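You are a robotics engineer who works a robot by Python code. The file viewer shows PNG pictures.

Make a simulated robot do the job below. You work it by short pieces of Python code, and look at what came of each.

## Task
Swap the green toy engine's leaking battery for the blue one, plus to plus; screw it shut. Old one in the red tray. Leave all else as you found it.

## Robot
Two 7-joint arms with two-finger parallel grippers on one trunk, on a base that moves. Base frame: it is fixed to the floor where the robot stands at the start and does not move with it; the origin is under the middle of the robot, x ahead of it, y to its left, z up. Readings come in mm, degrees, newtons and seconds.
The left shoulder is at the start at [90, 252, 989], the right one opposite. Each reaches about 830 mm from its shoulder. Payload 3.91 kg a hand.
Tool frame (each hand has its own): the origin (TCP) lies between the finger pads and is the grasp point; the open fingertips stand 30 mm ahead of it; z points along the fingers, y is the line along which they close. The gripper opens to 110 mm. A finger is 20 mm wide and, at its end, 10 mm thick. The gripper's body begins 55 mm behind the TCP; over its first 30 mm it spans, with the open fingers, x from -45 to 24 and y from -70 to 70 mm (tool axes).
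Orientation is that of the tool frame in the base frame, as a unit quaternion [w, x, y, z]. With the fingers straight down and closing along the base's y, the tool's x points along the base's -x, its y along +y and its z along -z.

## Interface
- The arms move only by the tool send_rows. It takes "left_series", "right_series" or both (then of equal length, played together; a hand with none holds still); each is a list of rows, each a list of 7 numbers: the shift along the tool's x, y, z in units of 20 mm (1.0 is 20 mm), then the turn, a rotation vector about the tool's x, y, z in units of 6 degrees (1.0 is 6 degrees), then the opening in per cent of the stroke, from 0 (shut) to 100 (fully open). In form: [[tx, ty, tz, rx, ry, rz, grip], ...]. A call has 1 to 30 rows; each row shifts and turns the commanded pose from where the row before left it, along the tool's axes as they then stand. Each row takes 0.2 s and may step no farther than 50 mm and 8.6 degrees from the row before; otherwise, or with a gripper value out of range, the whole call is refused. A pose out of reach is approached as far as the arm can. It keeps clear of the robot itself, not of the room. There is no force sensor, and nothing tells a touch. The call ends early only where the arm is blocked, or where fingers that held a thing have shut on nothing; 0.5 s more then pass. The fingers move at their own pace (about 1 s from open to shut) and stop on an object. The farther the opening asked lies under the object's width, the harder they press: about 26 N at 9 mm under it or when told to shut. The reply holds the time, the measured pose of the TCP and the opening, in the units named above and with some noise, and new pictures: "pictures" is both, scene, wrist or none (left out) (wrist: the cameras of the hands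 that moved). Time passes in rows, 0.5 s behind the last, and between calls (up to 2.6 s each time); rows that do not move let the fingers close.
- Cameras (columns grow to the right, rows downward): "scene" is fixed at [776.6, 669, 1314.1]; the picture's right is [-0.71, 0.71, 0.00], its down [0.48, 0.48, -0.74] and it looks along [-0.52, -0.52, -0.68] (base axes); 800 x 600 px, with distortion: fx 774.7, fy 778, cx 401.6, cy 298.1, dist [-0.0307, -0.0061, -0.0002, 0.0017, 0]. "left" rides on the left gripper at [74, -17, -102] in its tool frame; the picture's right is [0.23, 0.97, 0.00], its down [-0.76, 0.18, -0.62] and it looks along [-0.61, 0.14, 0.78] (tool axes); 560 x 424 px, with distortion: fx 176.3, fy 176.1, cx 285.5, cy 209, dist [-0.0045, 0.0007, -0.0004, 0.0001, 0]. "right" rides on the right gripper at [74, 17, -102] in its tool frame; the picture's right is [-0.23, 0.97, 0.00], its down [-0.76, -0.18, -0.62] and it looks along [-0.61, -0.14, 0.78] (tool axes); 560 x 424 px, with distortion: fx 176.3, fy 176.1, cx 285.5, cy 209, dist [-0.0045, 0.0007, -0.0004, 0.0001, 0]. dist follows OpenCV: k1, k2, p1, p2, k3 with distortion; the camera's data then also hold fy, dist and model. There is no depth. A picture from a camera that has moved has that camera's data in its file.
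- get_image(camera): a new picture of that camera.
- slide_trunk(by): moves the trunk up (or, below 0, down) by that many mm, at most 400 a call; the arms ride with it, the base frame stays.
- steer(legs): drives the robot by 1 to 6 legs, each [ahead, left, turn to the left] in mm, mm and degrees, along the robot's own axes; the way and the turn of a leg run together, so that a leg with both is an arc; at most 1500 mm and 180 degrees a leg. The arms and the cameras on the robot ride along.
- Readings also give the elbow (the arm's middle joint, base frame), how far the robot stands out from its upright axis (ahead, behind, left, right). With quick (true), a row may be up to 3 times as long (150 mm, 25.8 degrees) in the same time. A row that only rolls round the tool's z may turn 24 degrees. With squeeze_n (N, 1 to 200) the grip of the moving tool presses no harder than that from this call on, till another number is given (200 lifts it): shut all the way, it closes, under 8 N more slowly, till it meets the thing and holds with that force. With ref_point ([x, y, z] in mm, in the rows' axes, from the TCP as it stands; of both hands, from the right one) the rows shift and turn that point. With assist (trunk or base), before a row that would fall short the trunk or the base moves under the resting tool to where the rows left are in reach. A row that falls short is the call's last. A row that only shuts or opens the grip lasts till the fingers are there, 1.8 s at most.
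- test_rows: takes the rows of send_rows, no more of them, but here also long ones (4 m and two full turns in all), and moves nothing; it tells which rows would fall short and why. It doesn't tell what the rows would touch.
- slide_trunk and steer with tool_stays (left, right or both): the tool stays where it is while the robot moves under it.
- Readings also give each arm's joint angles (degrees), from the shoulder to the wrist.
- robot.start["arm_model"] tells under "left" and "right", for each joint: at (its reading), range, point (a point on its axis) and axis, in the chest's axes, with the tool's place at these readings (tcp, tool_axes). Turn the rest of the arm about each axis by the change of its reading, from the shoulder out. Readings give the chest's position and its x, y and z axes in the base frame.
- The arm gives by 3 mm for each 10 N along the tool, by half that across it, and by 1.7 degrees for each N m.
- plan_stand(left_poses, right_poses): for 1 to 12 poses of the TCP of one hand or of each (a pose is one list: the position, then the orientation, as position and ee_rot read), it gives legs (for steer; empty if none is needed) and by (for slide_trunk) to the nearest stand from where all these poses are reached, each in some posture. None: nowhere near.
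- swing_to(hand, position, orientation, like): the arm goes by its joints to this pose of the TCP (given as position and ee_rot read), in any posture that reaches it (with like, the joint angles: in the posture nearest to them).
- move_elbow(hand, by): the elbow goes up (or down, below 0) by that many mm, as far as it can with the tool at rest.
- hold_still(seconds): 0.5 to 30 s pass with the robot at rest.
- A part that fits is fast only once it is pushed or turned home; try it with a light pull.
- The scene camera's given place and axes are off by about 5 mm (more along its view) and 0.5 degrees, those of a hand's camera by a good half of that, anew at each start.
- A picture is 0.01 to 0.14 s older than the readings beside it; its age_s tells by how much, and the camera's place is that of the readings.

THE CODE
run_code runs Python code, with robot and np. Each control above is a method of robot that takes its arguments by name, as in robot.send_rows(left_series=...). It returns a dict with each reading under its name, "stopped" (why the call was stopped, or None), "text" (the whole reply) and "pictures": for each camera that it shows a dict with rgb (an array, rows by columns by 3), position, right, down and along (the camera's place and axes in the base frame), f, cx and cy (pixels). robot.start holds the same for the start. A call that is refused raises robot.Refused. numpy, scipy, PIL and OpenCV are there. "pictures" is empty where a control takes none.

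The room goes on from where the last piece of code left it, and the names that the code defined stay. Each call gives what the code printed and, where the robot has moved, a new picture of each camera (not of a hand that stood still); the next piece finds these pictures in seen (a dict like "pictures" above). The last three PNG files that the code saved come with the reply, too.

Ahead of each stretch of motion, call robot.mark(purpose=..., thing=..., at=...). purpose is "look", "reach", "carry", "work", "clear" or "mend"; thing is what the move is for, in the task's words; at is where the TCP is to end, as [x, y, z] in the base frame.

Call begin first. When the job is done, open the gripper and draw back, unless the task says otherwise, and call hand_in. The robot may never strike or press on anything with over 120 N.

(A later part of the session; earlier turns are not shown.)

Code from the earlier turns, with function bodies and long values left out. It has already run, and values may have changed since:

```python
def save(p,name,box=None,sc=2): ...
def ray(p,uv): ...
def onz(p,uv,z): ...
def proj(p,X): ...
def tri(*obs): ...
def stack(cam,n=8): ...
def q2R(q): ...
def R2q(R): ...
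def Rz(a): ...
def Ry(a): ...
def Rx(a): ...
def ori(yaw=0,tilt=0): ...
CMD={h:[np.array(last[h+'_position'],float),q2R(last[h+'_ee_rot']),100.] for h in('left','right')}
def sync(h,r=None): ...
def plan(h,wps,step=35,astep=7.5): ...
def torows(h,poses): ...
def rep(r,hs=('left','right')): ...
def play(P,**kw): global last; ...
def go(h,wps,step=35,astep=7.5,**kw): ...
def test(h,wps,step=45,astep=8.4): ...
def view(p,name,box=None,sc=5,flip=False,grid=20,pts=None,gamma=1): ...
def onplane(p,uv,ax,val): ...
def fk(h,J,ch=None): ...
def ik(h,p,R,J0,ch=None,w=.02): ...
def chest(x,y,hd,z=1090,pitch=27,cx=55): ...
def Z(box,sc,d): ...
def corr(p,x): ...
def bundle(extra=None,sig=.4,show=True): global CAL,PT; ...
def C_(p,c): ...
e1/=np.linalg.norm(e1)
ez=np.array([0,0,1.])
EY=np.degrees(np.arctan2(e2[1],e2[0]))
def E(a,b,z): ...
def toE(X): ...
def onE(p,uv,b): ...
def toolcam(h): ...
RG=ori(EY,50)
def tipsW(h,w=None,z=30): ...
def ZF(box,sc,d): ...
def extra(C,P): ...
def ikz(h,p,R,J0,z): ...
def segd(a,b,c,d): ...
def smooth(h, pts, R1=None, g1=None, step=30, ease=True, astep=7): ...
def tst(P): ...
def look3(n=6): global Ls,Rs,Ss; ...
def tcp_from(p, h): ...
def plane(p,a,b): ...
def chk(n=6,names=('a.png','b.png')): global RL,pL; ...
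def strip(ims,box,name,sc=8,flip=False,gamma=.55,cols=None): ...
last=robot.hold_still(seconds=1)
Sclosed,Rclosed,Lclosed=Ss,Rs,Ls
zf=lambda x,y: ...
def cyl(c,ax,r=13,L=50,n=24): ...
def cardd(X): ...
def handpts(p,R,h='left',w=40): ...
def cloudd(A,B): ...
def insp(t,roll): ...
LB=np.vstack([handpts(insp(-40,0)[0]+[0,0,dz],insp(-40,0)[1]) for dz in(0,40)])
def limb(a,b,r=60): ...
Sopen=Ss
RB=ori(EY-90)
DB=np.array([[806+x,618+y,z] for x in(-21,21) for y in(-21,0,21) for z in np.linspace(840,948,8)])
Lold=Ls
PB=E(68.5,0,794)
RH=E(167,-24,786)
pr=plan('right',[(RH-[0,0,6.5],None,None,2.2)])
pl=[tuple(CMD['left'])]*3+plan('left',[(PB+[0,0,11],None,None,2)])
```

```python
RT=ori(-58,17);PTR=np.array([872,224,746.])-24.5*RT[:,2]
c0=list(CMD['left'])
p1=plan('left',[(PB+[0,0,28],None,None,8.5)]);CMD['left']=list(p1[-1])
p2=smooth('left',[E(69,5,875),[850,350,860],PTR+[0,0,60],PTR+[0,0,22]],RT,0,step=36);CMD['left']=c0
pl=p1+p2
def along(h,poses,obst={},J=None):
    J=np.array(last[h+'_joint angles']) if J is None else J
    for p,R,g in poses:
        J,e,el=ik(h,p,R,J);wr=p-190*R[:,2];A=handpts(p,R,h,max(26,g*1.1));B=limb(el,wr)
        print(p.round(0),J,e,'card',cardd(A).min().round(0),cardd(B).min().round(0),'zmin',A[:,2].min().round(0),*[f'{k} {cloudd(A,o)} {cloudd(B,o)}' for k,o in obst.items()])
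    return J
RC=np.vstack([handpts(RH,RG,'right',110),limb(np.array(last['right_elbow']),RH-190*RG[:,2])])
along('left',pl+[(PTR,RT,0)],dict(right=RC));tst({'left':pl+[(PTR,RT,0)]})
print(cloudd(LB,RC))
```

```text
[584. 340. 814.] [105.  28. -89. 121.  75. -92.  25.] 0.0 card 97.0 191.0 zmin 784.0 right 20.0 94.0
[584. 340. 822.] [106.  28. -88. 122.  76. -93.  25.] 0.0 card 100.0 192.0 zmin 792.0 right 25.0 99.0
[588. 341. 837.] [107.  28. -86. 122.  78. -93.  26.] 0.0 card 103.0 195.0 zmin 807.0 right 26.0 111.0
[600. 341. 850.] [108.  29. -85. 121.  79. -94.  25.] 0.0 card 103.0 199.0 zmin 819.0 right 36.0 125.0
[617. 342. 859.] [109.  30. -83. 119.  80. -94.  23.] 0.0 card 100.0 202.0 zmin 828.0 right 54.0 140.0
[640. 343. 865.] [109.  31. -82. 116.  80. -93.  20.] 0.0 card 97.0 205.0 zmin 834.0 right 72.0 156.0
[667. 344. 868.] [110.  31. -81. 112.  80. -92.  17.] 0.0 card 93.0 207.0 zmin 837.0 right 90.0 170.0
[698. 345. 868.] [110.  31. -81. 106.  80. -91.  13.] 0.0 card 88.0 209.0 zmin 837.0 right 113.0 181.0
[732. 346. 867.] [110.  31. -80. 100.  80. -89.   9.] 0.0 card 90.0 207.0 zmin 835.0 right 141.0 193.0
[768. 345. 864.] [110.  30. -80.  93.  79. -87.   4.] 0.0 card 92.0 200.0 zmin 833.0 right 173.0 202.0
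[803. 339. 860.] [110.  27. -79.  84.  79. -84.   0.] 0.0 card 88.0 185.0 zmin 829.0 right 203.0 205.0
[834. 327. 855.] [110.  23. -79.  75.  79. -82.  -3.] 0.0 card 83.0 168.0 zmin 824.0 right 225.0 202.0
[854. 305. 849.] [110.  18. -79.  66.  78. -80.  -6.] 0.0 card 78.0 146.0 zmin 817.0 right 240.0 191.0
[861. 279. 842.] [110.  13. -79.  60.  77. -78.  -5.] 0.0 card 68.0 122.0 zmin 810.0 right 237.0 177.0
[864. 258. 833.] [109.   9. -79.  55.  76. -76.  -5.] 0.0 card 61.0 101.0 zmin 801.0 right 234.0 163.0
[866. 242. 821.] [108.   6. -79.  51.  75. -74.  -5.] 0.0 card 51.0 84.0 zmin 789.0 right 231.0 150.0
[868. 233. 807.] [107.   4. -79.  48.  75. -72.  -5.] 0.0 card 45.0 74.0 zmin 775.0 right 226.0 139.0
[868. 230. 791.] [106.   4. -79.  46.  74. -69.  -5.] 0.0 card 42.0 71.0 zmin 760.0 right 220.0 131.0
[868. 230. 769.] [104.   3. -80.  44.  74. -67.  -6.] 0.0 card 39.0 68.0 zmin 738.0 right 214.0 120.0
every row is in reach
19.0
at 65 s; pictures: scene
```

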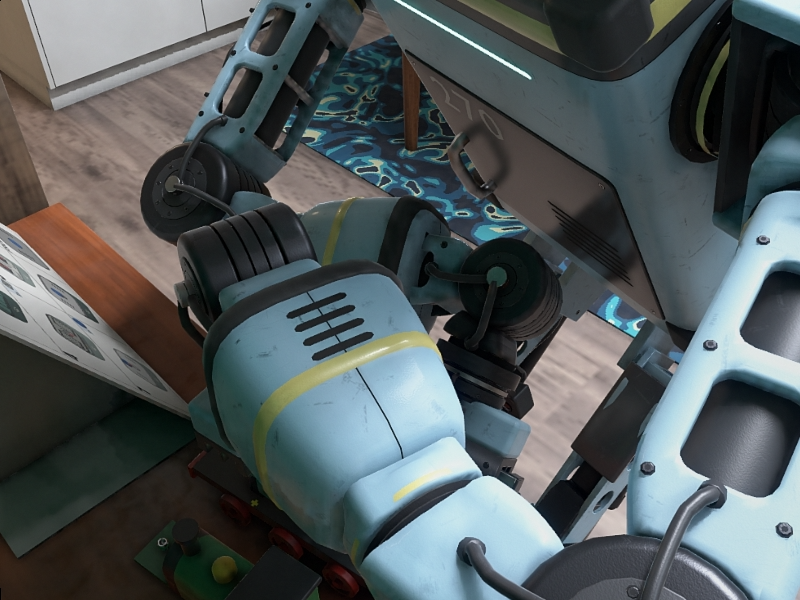

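```python
robot.mark(purpose='carry',thing='leaking battery to the red tray',at=PTR.tolist())
pr=[tuple(CMD['right'])]*3+plan('right',[(RH-[0,0,2.5],None,None,2)])
r=play({'left':pl,'right':pr})
look3(5);Ltr=Ls;Sempty=Ss;Rempty=Rs
view(Ls,'a.png',(130,0,450,260),4.5,False,gamma=.7,pts=cyl(np.array([872,224,738.]),Rz(-58)@[1,0,0])+[[810.5,382.5,769]])
view(Ss,'b.png',(215,430,345,540),10,False,gamma=.5)
view(Rs,'c.png',(100,150,260,250),8,True,gamma=.6)
```

```text
t 68.8 stopped None
left [868.5, 229.7, 793.0] err [ 0.3 -0.4  1.6] [ 0.1 -0.3 -0.2] w 24.9 J [105.8, 3.7, -79.4, 46.6, 73.7, -69.3, -5.0] elb [636.0, 505.5, 1002.3]
right [542.3, 432.1, 785.5] err [ 0.1 -0.5  2. ] [ 0.1 -0.  -0.2] w 110.1 J [82.6, -8.6, -102.2, 111.3, 1.8, -102.7, 89.0] elb [478.7, 110.7, 875.3]
at 69 s; pictures: scene, left, a.png, b.png, c.png
```

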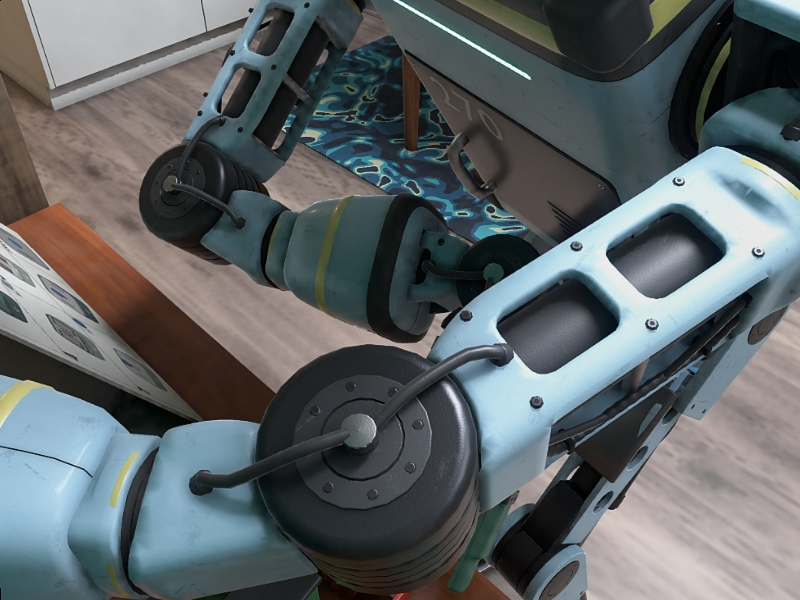

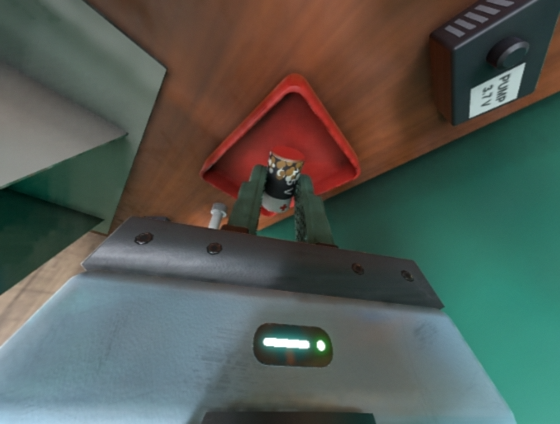

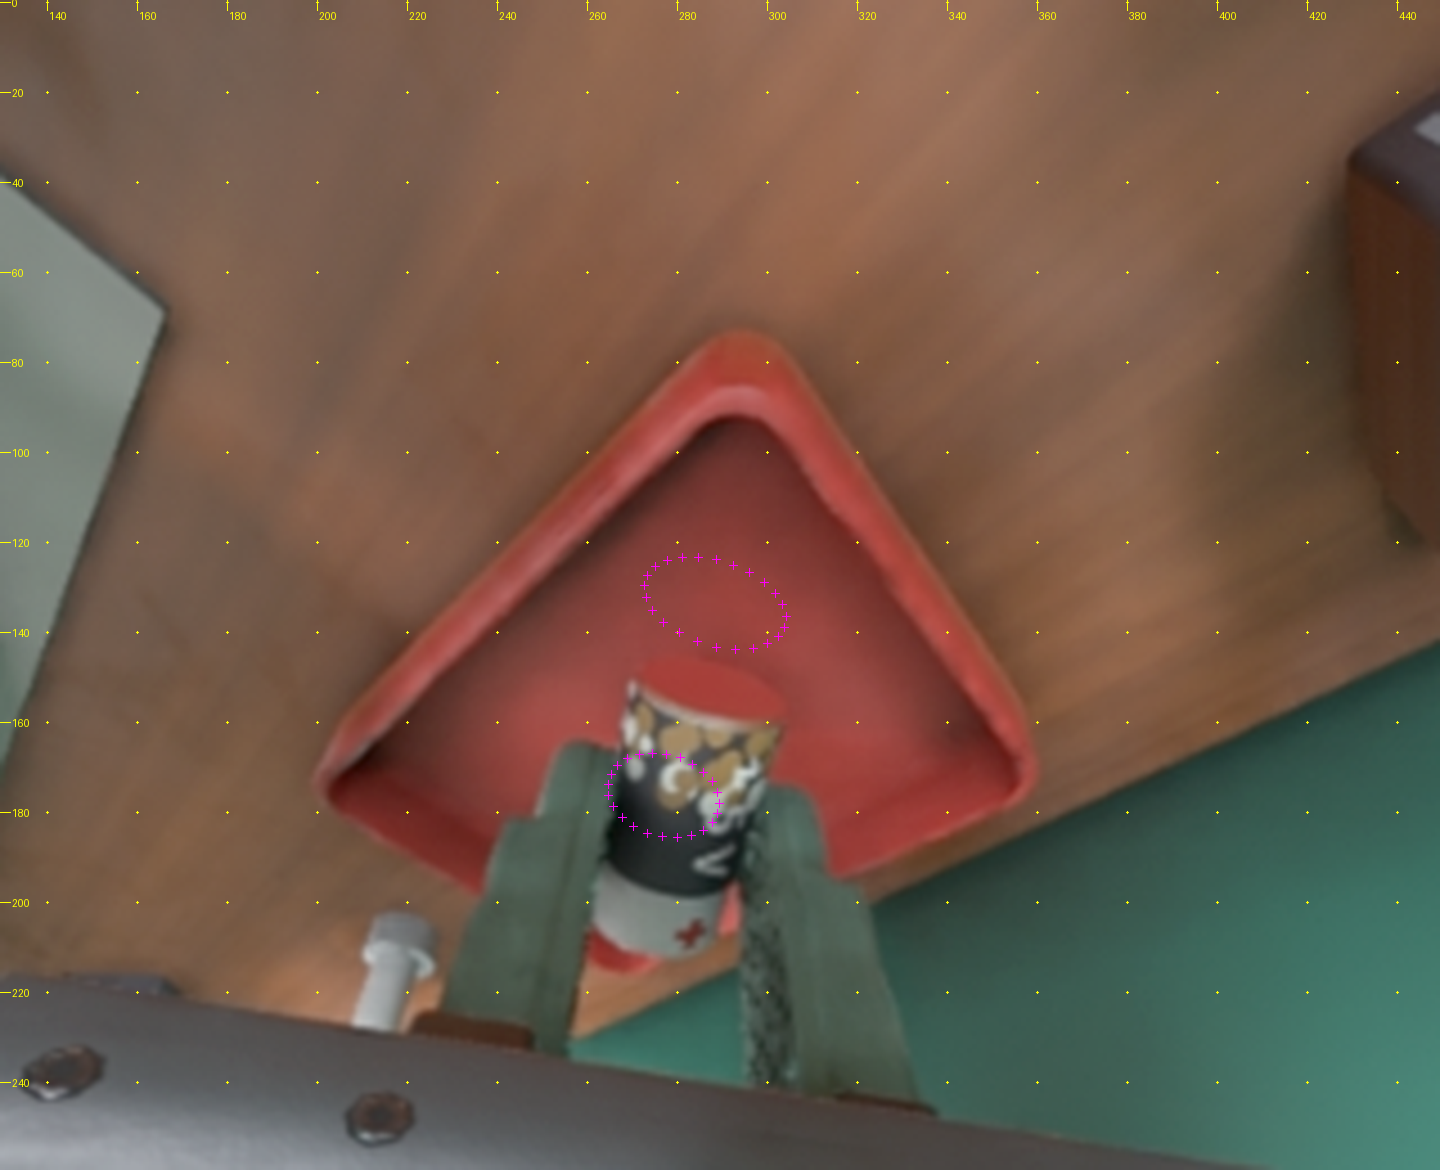

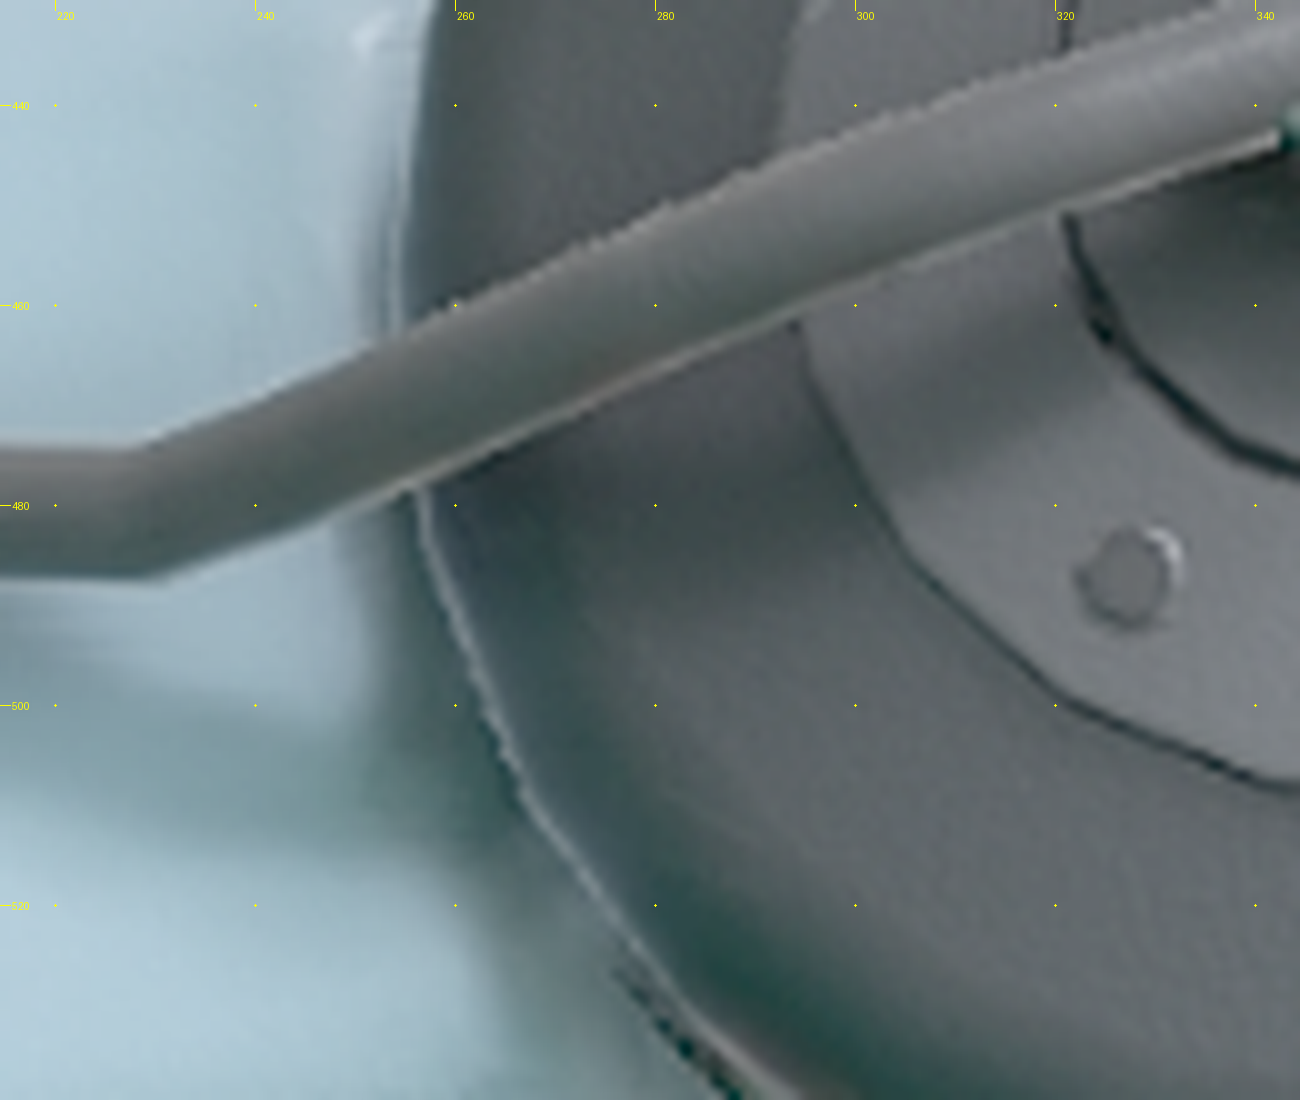

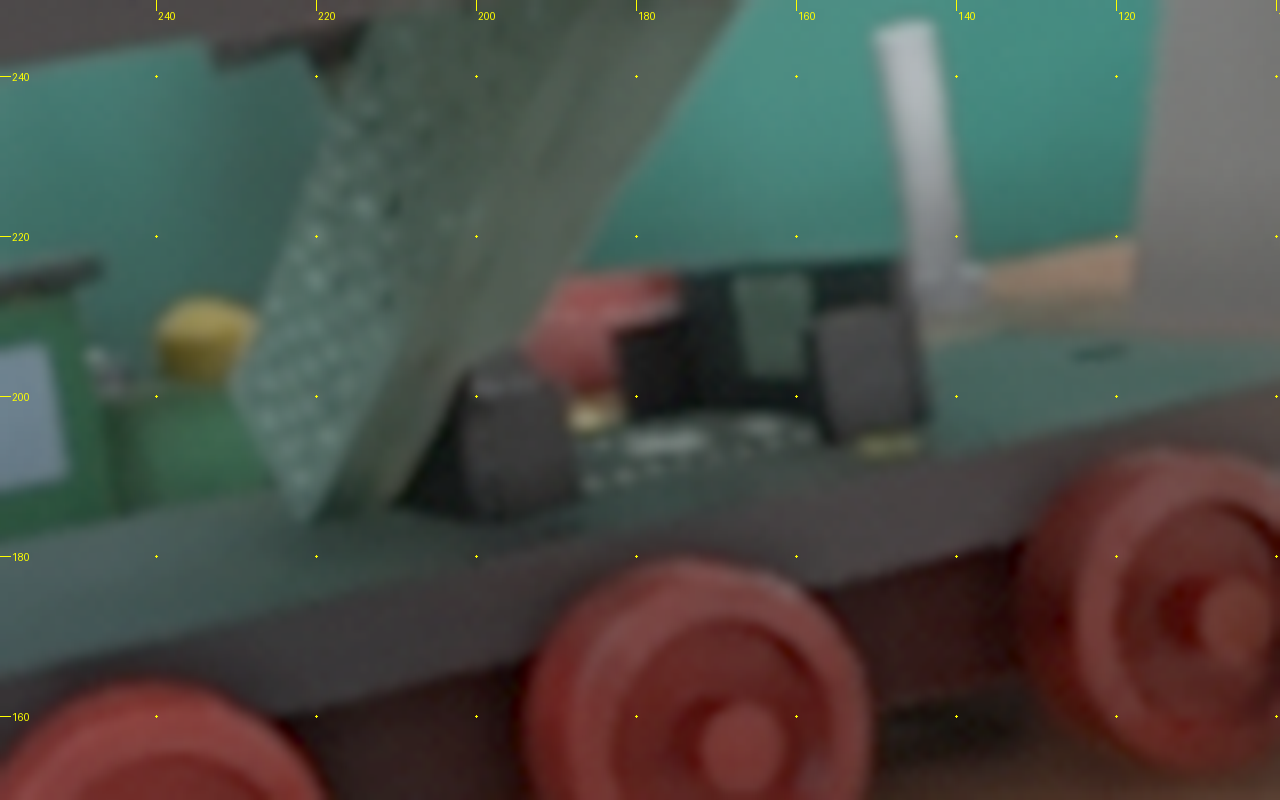

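```python
r=go('left',[(PTR+[0,0,4],None,None,9),(PTR+[0,0,-2],None,None,3),(None,None,None)])
robot.mark(purpose='clear',thing='leaking battery in the red tray',at=(PTR+[0,0,40]).tolist())
r=go('left',[(None,None,36),(PTR+[-3,8,40],None,40,14)])
look3(3);Ltr2=Ls
view(Ls,'a.png',(130,0,450,260),4.5,False,gamma=.7)
BB=np.array([810.5,382.5,722.3]);NY=-56;RN=ori(NY,50);dN=Rz(NY)@[1,0,0]
PN=BB+[0,0,38.8]-20.9*dN;PN0=PN-38*RN[:,2]
pl=smooth('left',[[850,300,845],[795,400,840],PN0],RN,40,step=30)
SH=np.array([E(a+2.5,85+b,z) for a in(104,126,149) for b in(-28,0,28) for z in(760,792)]+[E(44,85,793)])
along('left',pl+[(PN,RN,40)],dict(drv=DB,shell=SH,batt=np.array(cyl(BB+[0,0,25],ez))));tst({'left':pl+[(PN,RN,40)]})
```

```text
t 69.9 stopped None
left [869.0, 229.9, 768.7] err [ 0.8 -0.2  1.3] [ 0.1 -0.4 -0.1] w 24.9 J [103.7, 2.8, -79.6, 44.5, 72.7, -67.2, -6.2] elb [628.2, 501.5, 991.5]
t 71.6 stopped None
left [864.9, 239.6, 809.7] err [-0.3  1.5  0.3] [-0.3  0.  -0.1] w 42.9 J [107.0, 7.2, -80.0, 52.7, 74.9, -70.9, -2.4] elb [638.5, 524.0, 1010.2]
[862. 249. 816.] [107.  11. -80.  58.  74. -70.  -0.] 0.0 card 51.0 100.0 zmin 784.0 drv 241.0 98.0 shell 128.0 156.0 batt 102.0 168.0
[858. 263. 822.] [106.  15. -79.  65.  74. -69.   2.] 0.0 card 59.0 123.0 zmin 791.0 drv 225.0 84.0 shell 126.0 159.0 batt 102.0 170.0
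[853. 281. 830.] [105.  20. -78.  73.  72. -67.   5.] 0.0 card 61.0 151.0 zmin 798.0 drv 204.0 70.0 shell 115.0 163.0 batt 103.0 173.0
[845. 303. 837.] [104.  27. -77.  81.  71. -65.   7.] 0.0 card 72.0 185.0 zmin 806.0 drv 179.0 59.0 shell 104.0 163.0 batt 86.0 180.0
[834. 328. 842.] [102.  33. -76.  89.  69. -62.   9.] 0.0 card 92.0 223.0 zmin 811.0 drv 148.0 53.0 shell 95.0 163.0 batt 69.0 192.0
[820. 355. 842.] [ 99.  40. -75.  97.  67. -58.  10.] 0.0 card 111.0 262.0 zmin 812.0 drv 114.0 47.0 shell 82.0 159.0 batt 52.0 208.0
[807. 379. 836.] [ 95.  46. -74. 103.  65. -52.  11.] 0.0 card 128.0 296.0 zmin 806.0 drv 87.0 47.0 shell 67.0 158.0 batt 39.0 226.0
[797. 397. 824.] [ 92.  51. -73. 107.  63. -46.  11.] 0.0 card 143.0 321.0 zmin 795.0 drv 72.0 44.0 shell 59.0 160.0 batt 29.0 242.0
[790. 410. 810.] [ 88.  54. -73. 108.  61. -41.  11.] 0.0 card 154.0 337.0 zmin 782.0 drv 59.0 53.0 shell 45.0 163.0 batt 27.0 254.0
[786. 418. 797.] [ 85.  55. -73. 108.  59. -36.  11.] 0.0 card 162.0 348.0 zmin 770.0 drv 55.0 60.0 shell 32.0 165.0 batt 26.0 262.0
[783. 424. 786.] [ 83.  56. -73. 108.  57. -32.  11.] 0.0 card 167.0 355.0 zmin 759.0 drv 53.0 68.0 shell 23.0 168.0 batt 27.0 268.0
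[799. 400. 761.] [ 82.  50. -74. 102.  56. -31.  10.] 0.0 card 144.0 326.0 zmin 734.0 drv 55.0 52.0 shell 23.0 133.0 batt 24.0 235.0
every row is in reach
at 72 s; pictures: scene, left, a.png
```

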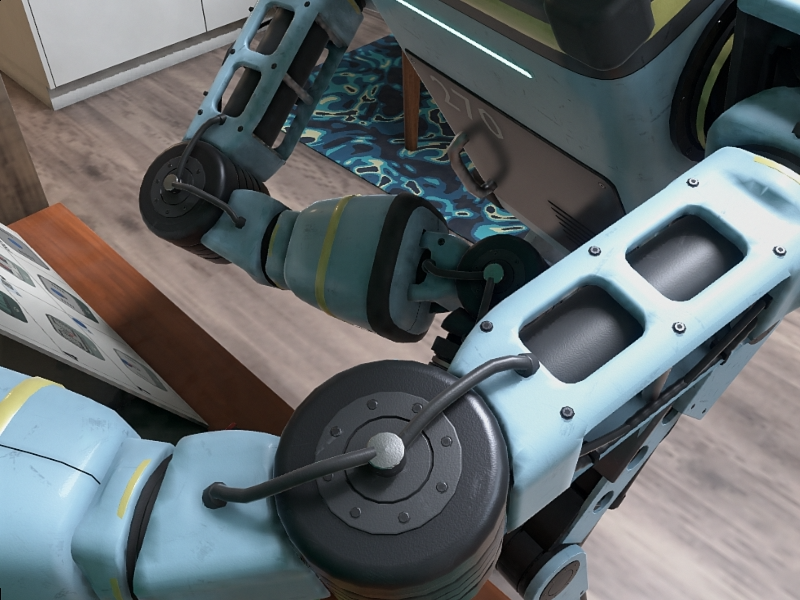

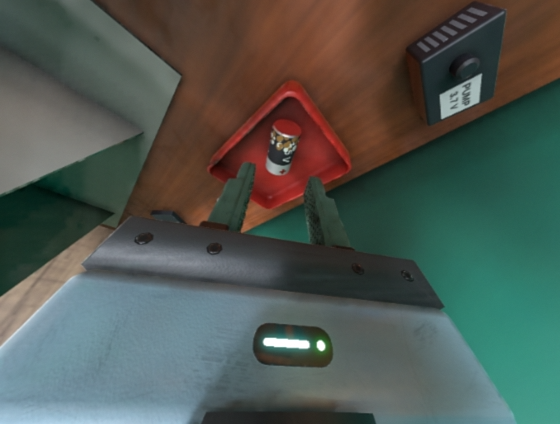

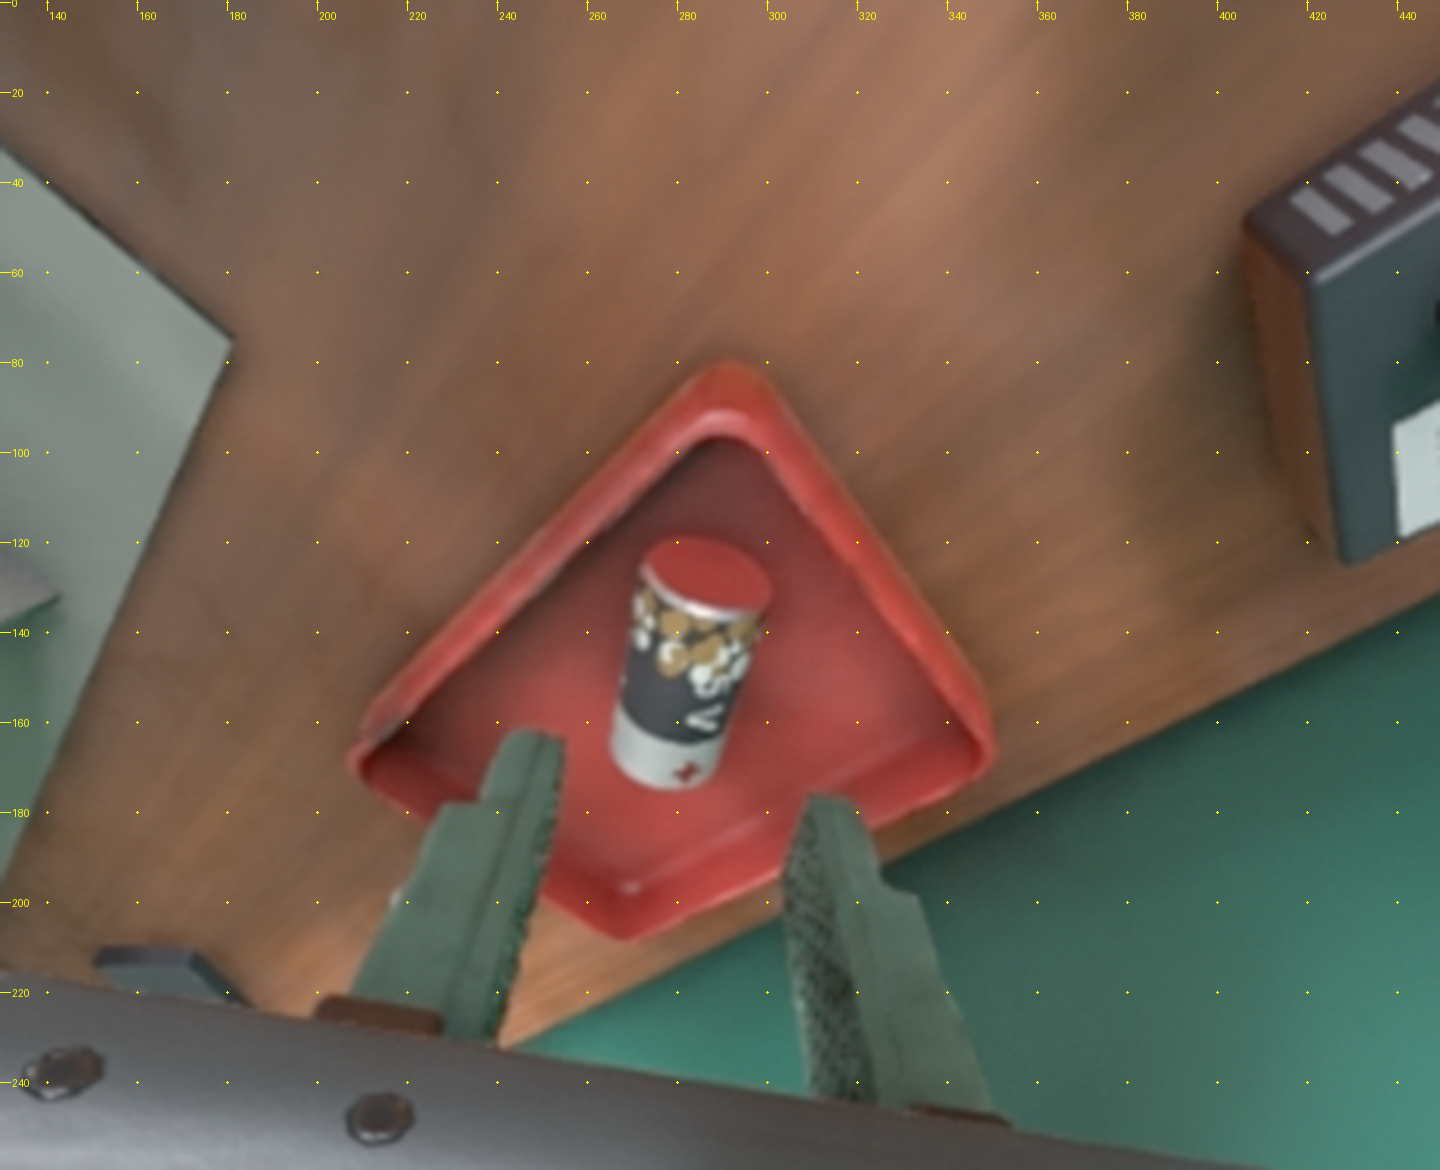

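```python
robot.mark(purpose='reach',thing='blue battery',at=PN.tolist())
r=play({'left':pl})
look3(6);pL,RL=tcp_from(Ls,'left');print(pL-PN0);Lb0=Ls
view(Ls,'a.png',(220,110,350,240),9,True,gamma=.7,grid=10,pts=cyl(BB+[0,0,23.3],ez,L=46.6))
view(Ss,'b.png',(215,430,345,540),10,False,gamma=.5)
view(Rs,'c.png',(200,130,460,250),5.5,True,gamma=.6)
```

```text
t 74.2 stopped None
left [783.8, 424.0, 785.7] err [1.3 0.  0.2] [ 0.1  0.1 -0.4] w 42.9 J [83.3, 56.3, -73.5, 108.2, 57.8, -32.4, 10.5] elb [535.3, 800.8, 962.9]
[ 0.293  0.281 -0.356]
at 74 s; pictures: scene, left, a.png, b.png, c.png
```

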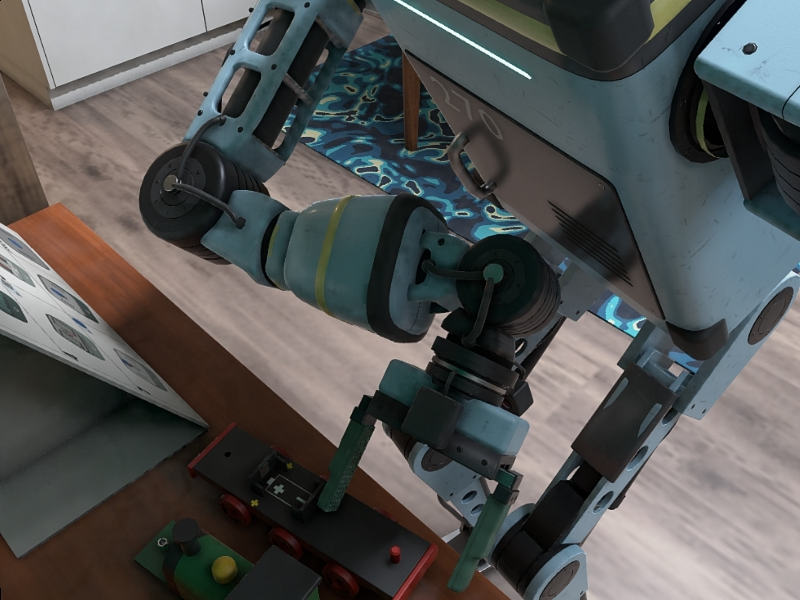

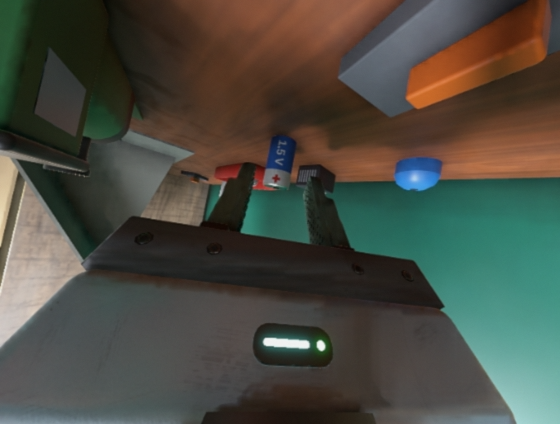

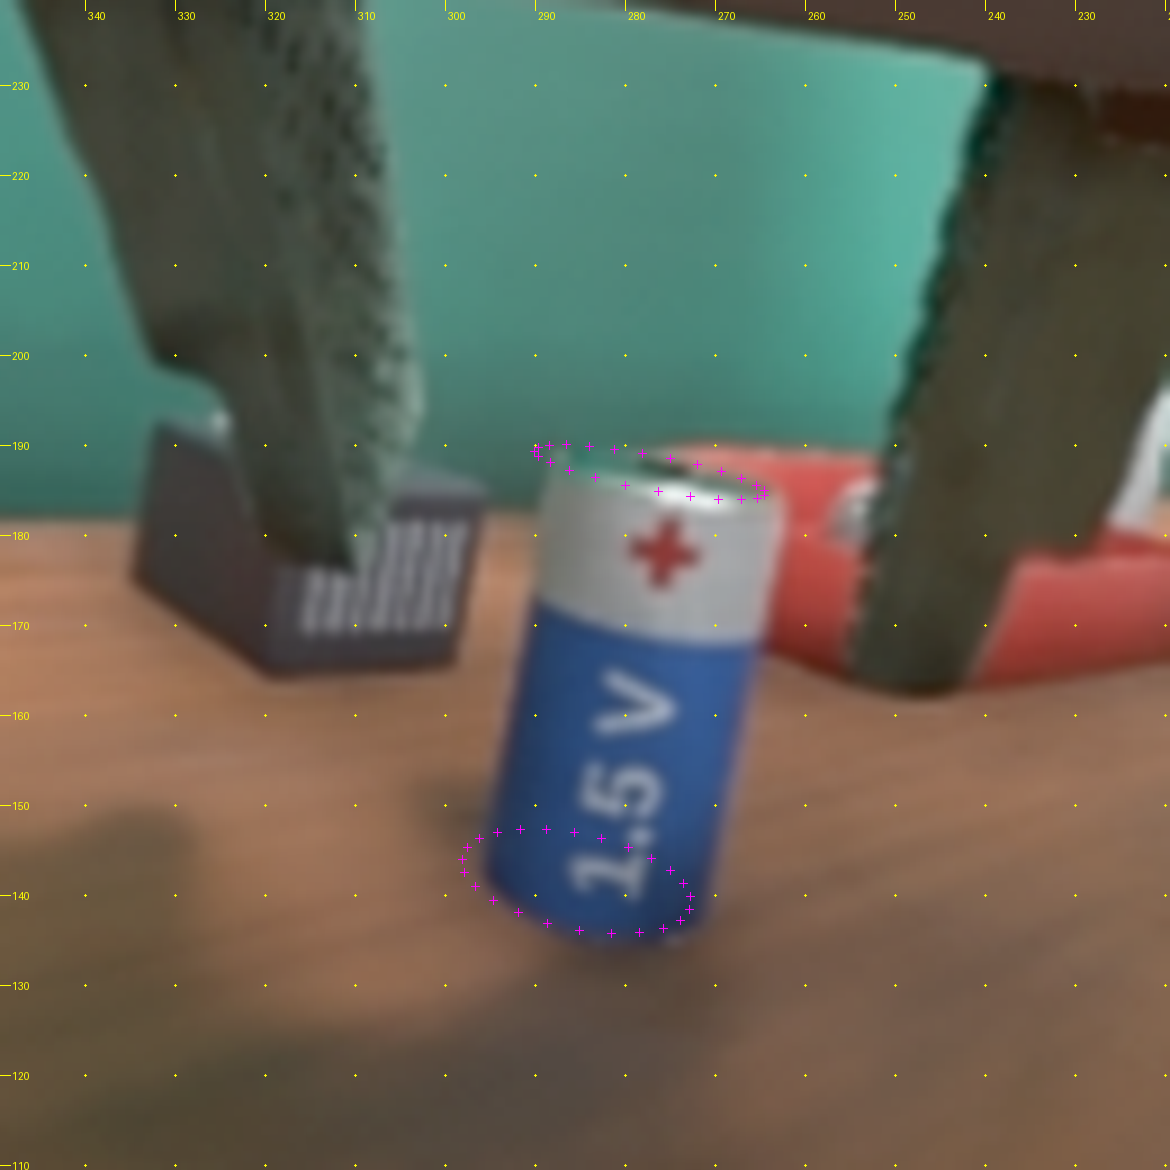

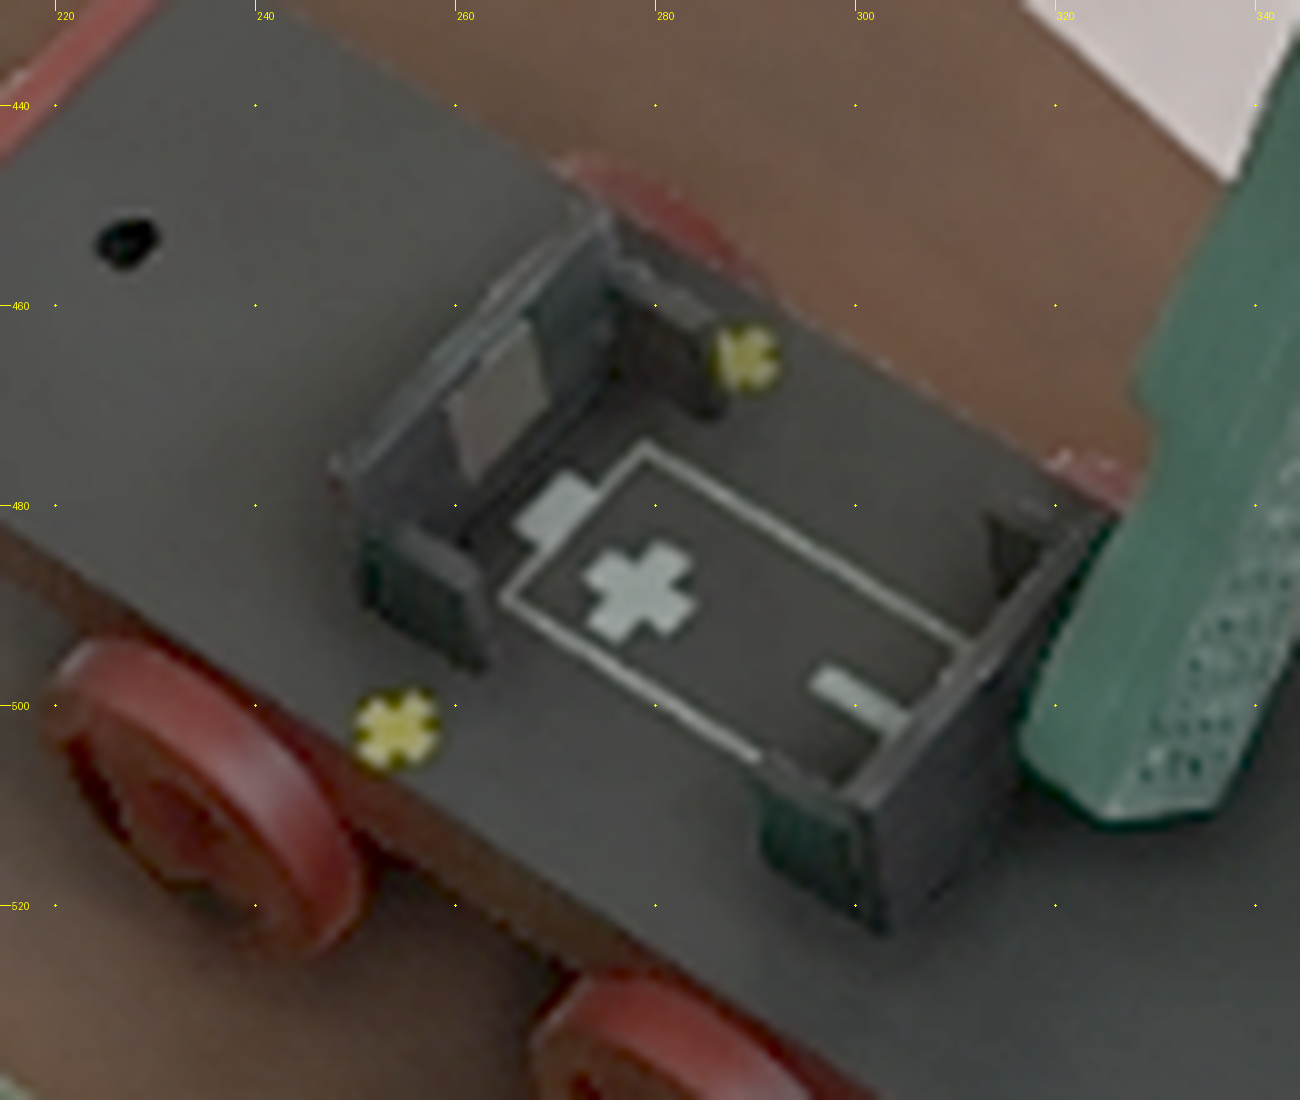

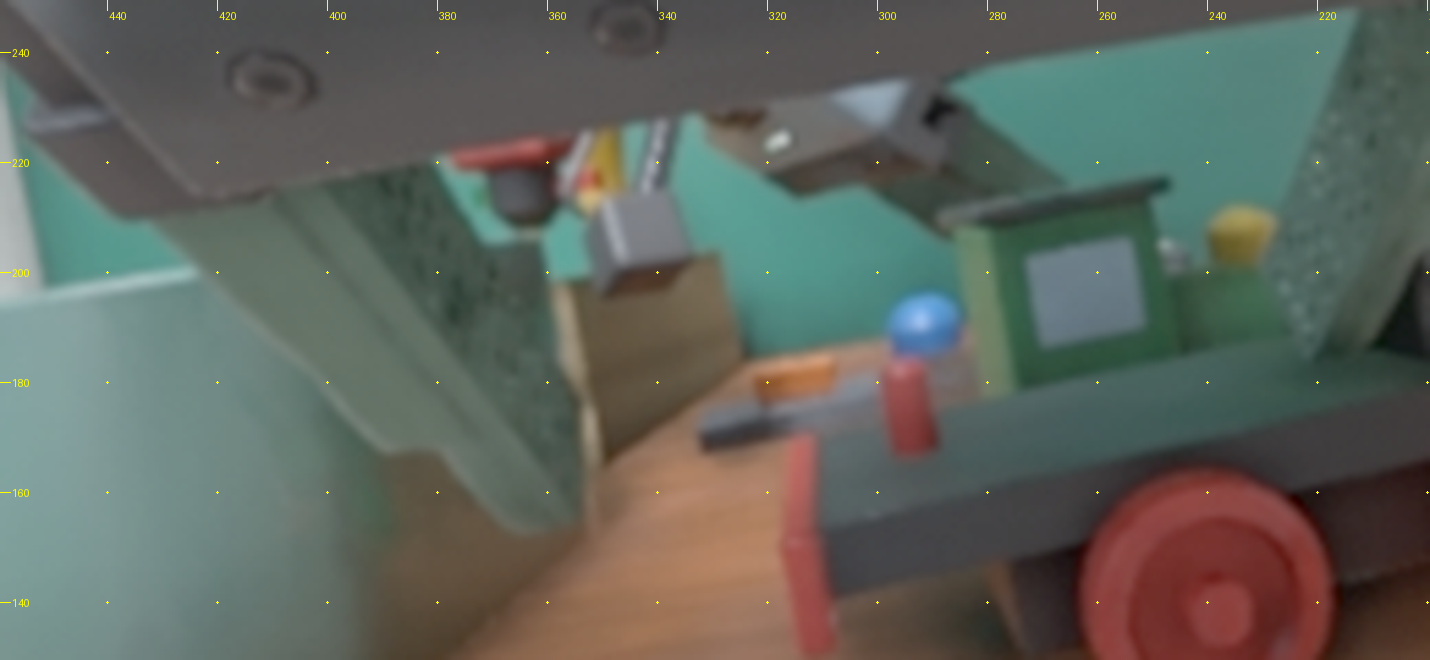

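```python
Sempty=Ss
view(Lold,'a.png',(420,165,495,225),12,False,gamma=.7,grid=10,pts=cyl(BB+[0,0,23.3],ez,L=46.6))
print(tri((Lb0,(275.7,186.6)),(Lclosed,(444.8,84.5)),(Lold,(466,206))))
hp=lambda x,y:(215+x/10-.5,430+y/10-.5)
for n,q,z in(('f in far',(352,480),777),('f in near',(608,218),777),('f out far',(330,463),777),('r in far',(838,792),777),('r out far',(868,805),777),('r in near',(1092,508),777),('plate',(488,360),775.5),('hole',(127,243),757.6),('plusL',(397,730),757.6),('plusR',(746,358),757.6),('white+',(640,591),757.8),('cheek',(487,668),757.6),('cheek',(762,850),757.6)): print(n,toE(onz(Ss,hp(*q),z)))
print('peg',toE(onz(Ss,(394.7,549.7),770.6)))
view(Ss,'b.png',(375,530,440,600),10,False,gamma=.6,grid=10,pts=[E(175.4,.5,770.6)])
```

```text
(array([809.6, 381.4, 769.1]), [0.5, 0.7, 1.1])
f in far [ 44.7  16.3 777. ]
f in near [ 45.  -15.2 777. ]
f out far [ 42.2  16.1 777. ]
r in far [ 96.   16.5 777. ]
r out far [ 98.7  16.1 777. ]
r in near [ 96.3 -15.5 777. ]
plate [ 45.3   0.5 775.5]
hole [  1.1   0.7 757.6]
plusL [ 53.   23.9 757.6]
plusR [ 53.2 -20.4 757.6]
white+ [ 61.    2.6 757.8]
cheek [ 55.3  15.3 757.6]
cheek [ 85.   15.6 757.6]
peg [176.5   0.1 770.6]
at 74 s; pictures: a.png, b.png
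```

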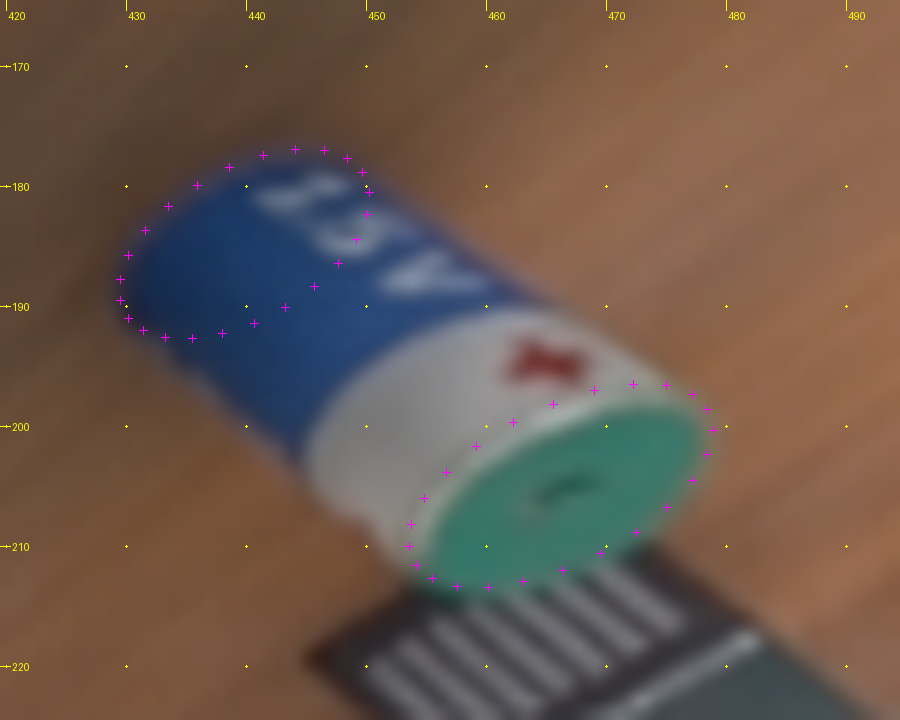

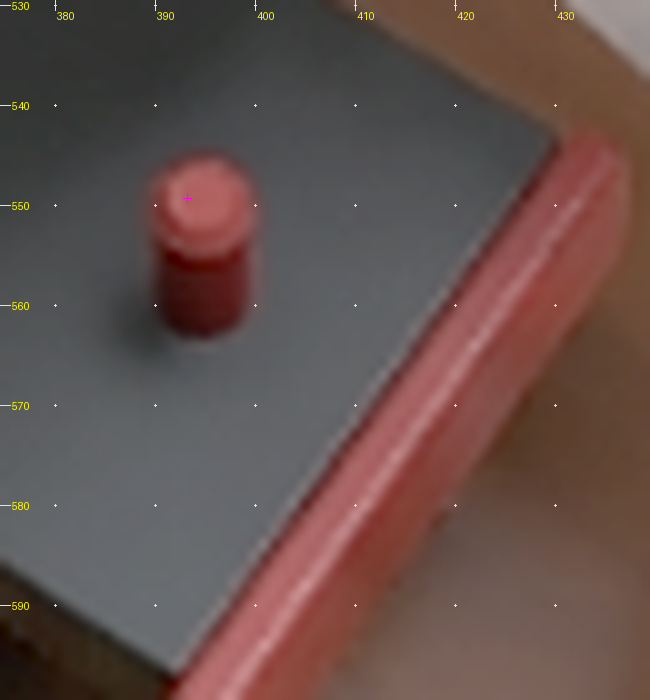

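```python
BB=np.array([809.3,381.5,722.3]);PN=BB+[0,0,38.8]-19.9*dN
r=go('left',[(PN-8*RN[:,2],None,None,11),(PN,None,None,4),(None,None,None),(None,None,0)])
Lb1=C_(stack('left',4),'left')
robot.mark(purpose='carry',thing='blue battery into the engine, plus to plus',at=E(55.5,.3,791).tolist())
r=go('left',[(PN+[0,0,40],None,None,14)])
look3(6);pL,RL=tcp_from(Ls,'left');Lb2=Ls
BM=RN.T@(BB-PN);BA=RN.T@ez  # minus end and axis in the tool frame
view(Ls,'a.png',(220,110,350,240),9,True,gamma=.7,grid=10,pts=cyl(pL+RL@(BM+23.3*BA),RL@BA,L=46.6))
RI=ori(EY-90,-40);PI=E(95,.3,771)-RI@BM;print(toE(PI),RI@BA,-e1)
pl=smooth('left',[[770,400,865],E(60,20,880),PI+[0,0,34]],RI,0,step=30,astep=7.8)
along('left',pl+[(PI,RI,0)],dict(drv=DB,shell=SH,right=RC));tst({'left':pl+[(PI,RI,0)]})
```

```text
t 76.1 stopped None
left [797.0, 398.3, 760.5] err [-1.2  0.3 -0.6] [-0.   0.2  0. ] w 24.7 J [82.8, 50.1, -74.6, 101.9, 54.7, -31.3, 11.7] elb [551.8, 770.8, 946.3]
t 77.1 stopped None
left [798.3, 396.9, 800.6] err [ 0.1 -1.1 -0.5] [0.  0.  0.1] w 24.5 J [86.0, 51.7, -72.7, 106.0, 57.3, -36.0, 12.6] elb [554.5, 780.2, 960.0]
[ 56.2   0.3 790.9] [ 0.185 -0.983 -0.   ] [ 0.185 -0.983 -0.   ]
[794. 398. 810.] [ 88.  52. -73. 107.  59. -41.  12.] 0.0 card 149.0 327.0 zmin 782.0 drv 62.0 48.0 shell 46.0 153.0 right 135.0 160.0
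[789. 398. 819.] [ 91.  51. -73. 108.  61. -46.  12.] 0.0 card 149.0 324.0 zmin 790.0 drv 74.0 50.0 shell 54.0 158.0 right 140.0 163.0
[781. 397. 829.] [ 93.  51. -74. 109.  63. -52.  12.] 0.0 card 148.0 320.0 zmin 798.0 drv 84.0 58.0 shell 64.0 166.0 right 144.0 166.0
[772. 395. 839.] [ 96.  49. -75. 111.  64. -59.  12.] 0.0 card 147.0 312.0 zmin 807.0 drv 99.0 66.0 shell 73.0 173.0 right 147.0 171.0
[759. 392. 849.] [ 99.  48. -75. 112.  67. -66.  13.] 0.0 card 146.0 302.0 zmin 817.0 drv 111.0 78.0 shell 63.0 179.0 right 147.0 176.0
[743. 388. 858.] [103.  45. -76. 113.  69. -74.  14.] 0.0 card 143.0 286.0 zmin 825.0 drv 127.0 91.0 shell 54.0 186.0 right 142.0 180.0
[725. 382. 865.] [106.  41. -78. 113.  72. -82.  16.] 0.0 card 133.0 267.0 zmin 832.0 drv 149.0 102.0 shell 50.0 193.0 right 131.0 180.0
[705. 374. 870.] [109.  37. -80. 112.  75. -89.  18.] 0.0 card 118.0 242.0 zmin 837.0 drv 173.0 109.0 shell 53.0 200.0 right 117.0 180.0
[684. 366. 873.] [111.  32. -82. 111.  78. -96.  20.] 0.0 card 105.0 215.0 zmin 841.0 drv 195.0 111.0 shell 51.0 203.0 right 101.0 178.0
[664. 358. 873.] [ 112.   28.  -84.  110.   82. -102.   22.] 0.0 card 95.0 187.0 zmin 841.0 drv 215.0 111.0 shell 56.0 202.0 right 88.0 169.0
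[645. 351. 871.] [ 113.   23.  -86.  108.   85. -107.   24.] 0.0 card 85.0 161.0 zmin 838.0 drv 236.0 108.0 shell 55.0 198.0 right 77.0 156.0
[628. 344. 867.] [ 113.   18.  -88.  106.   88. -111.   25.] 0.0 card 74.0 136.0 zmin 834.0 drv 254.0 106.0 shell 52.0 192.0 right 64.0 141.0
[614. 339. 860.] [ 114.   15.  -91.  103.   91. -112.   26.] 0.0 card 65.0 117.0 zmin 828.0 drv 270.0 112.0 shell 51.0 185.0 right 50.0 126.0
[603. 335. 852.] [ 116.   11.  -96.  101.   94. -112.   26.] 0.0 card 59.0 102.0 zmin 820.0 drv 283.0 123.0 shell 48.0 179.0 right 39.0 114.0
[595. 332. 843.] [ 116.    8.  -99.   98.   97. -112.   26.] 0.0 card 53.0 89.0 zmin 812.0 drv 291.0 132.0 shell 45.0 170.0 right 30.0 102.0
[590. 330. 834.] [ 117.    6. -102.   96.   99. -112.   25.] 0.0 card 45.0 78.0 zmin 804.0 drv 296.0 141.0 shell 44.0 162.0 right 23.0 91.0
[587. 328. 825.] [ 117.    4. -105.   93.  101. -112.   24.] 0.0 card 37.0 68.0 zmin 795.0 drv 299.0 149.0 shell 43.0 154.0 right 19.0 83.0
[587. 328. 791.] [ 114.    3. -108.   91.   97. -109.   22.] 0.0 card 25.0 58.0 zmin 761.0 drv 305.0 144.0 shell 42.0 127.0 right 26.0 71.0
every row is in reach
at 77 s; pictures: scene, left, a.png
```

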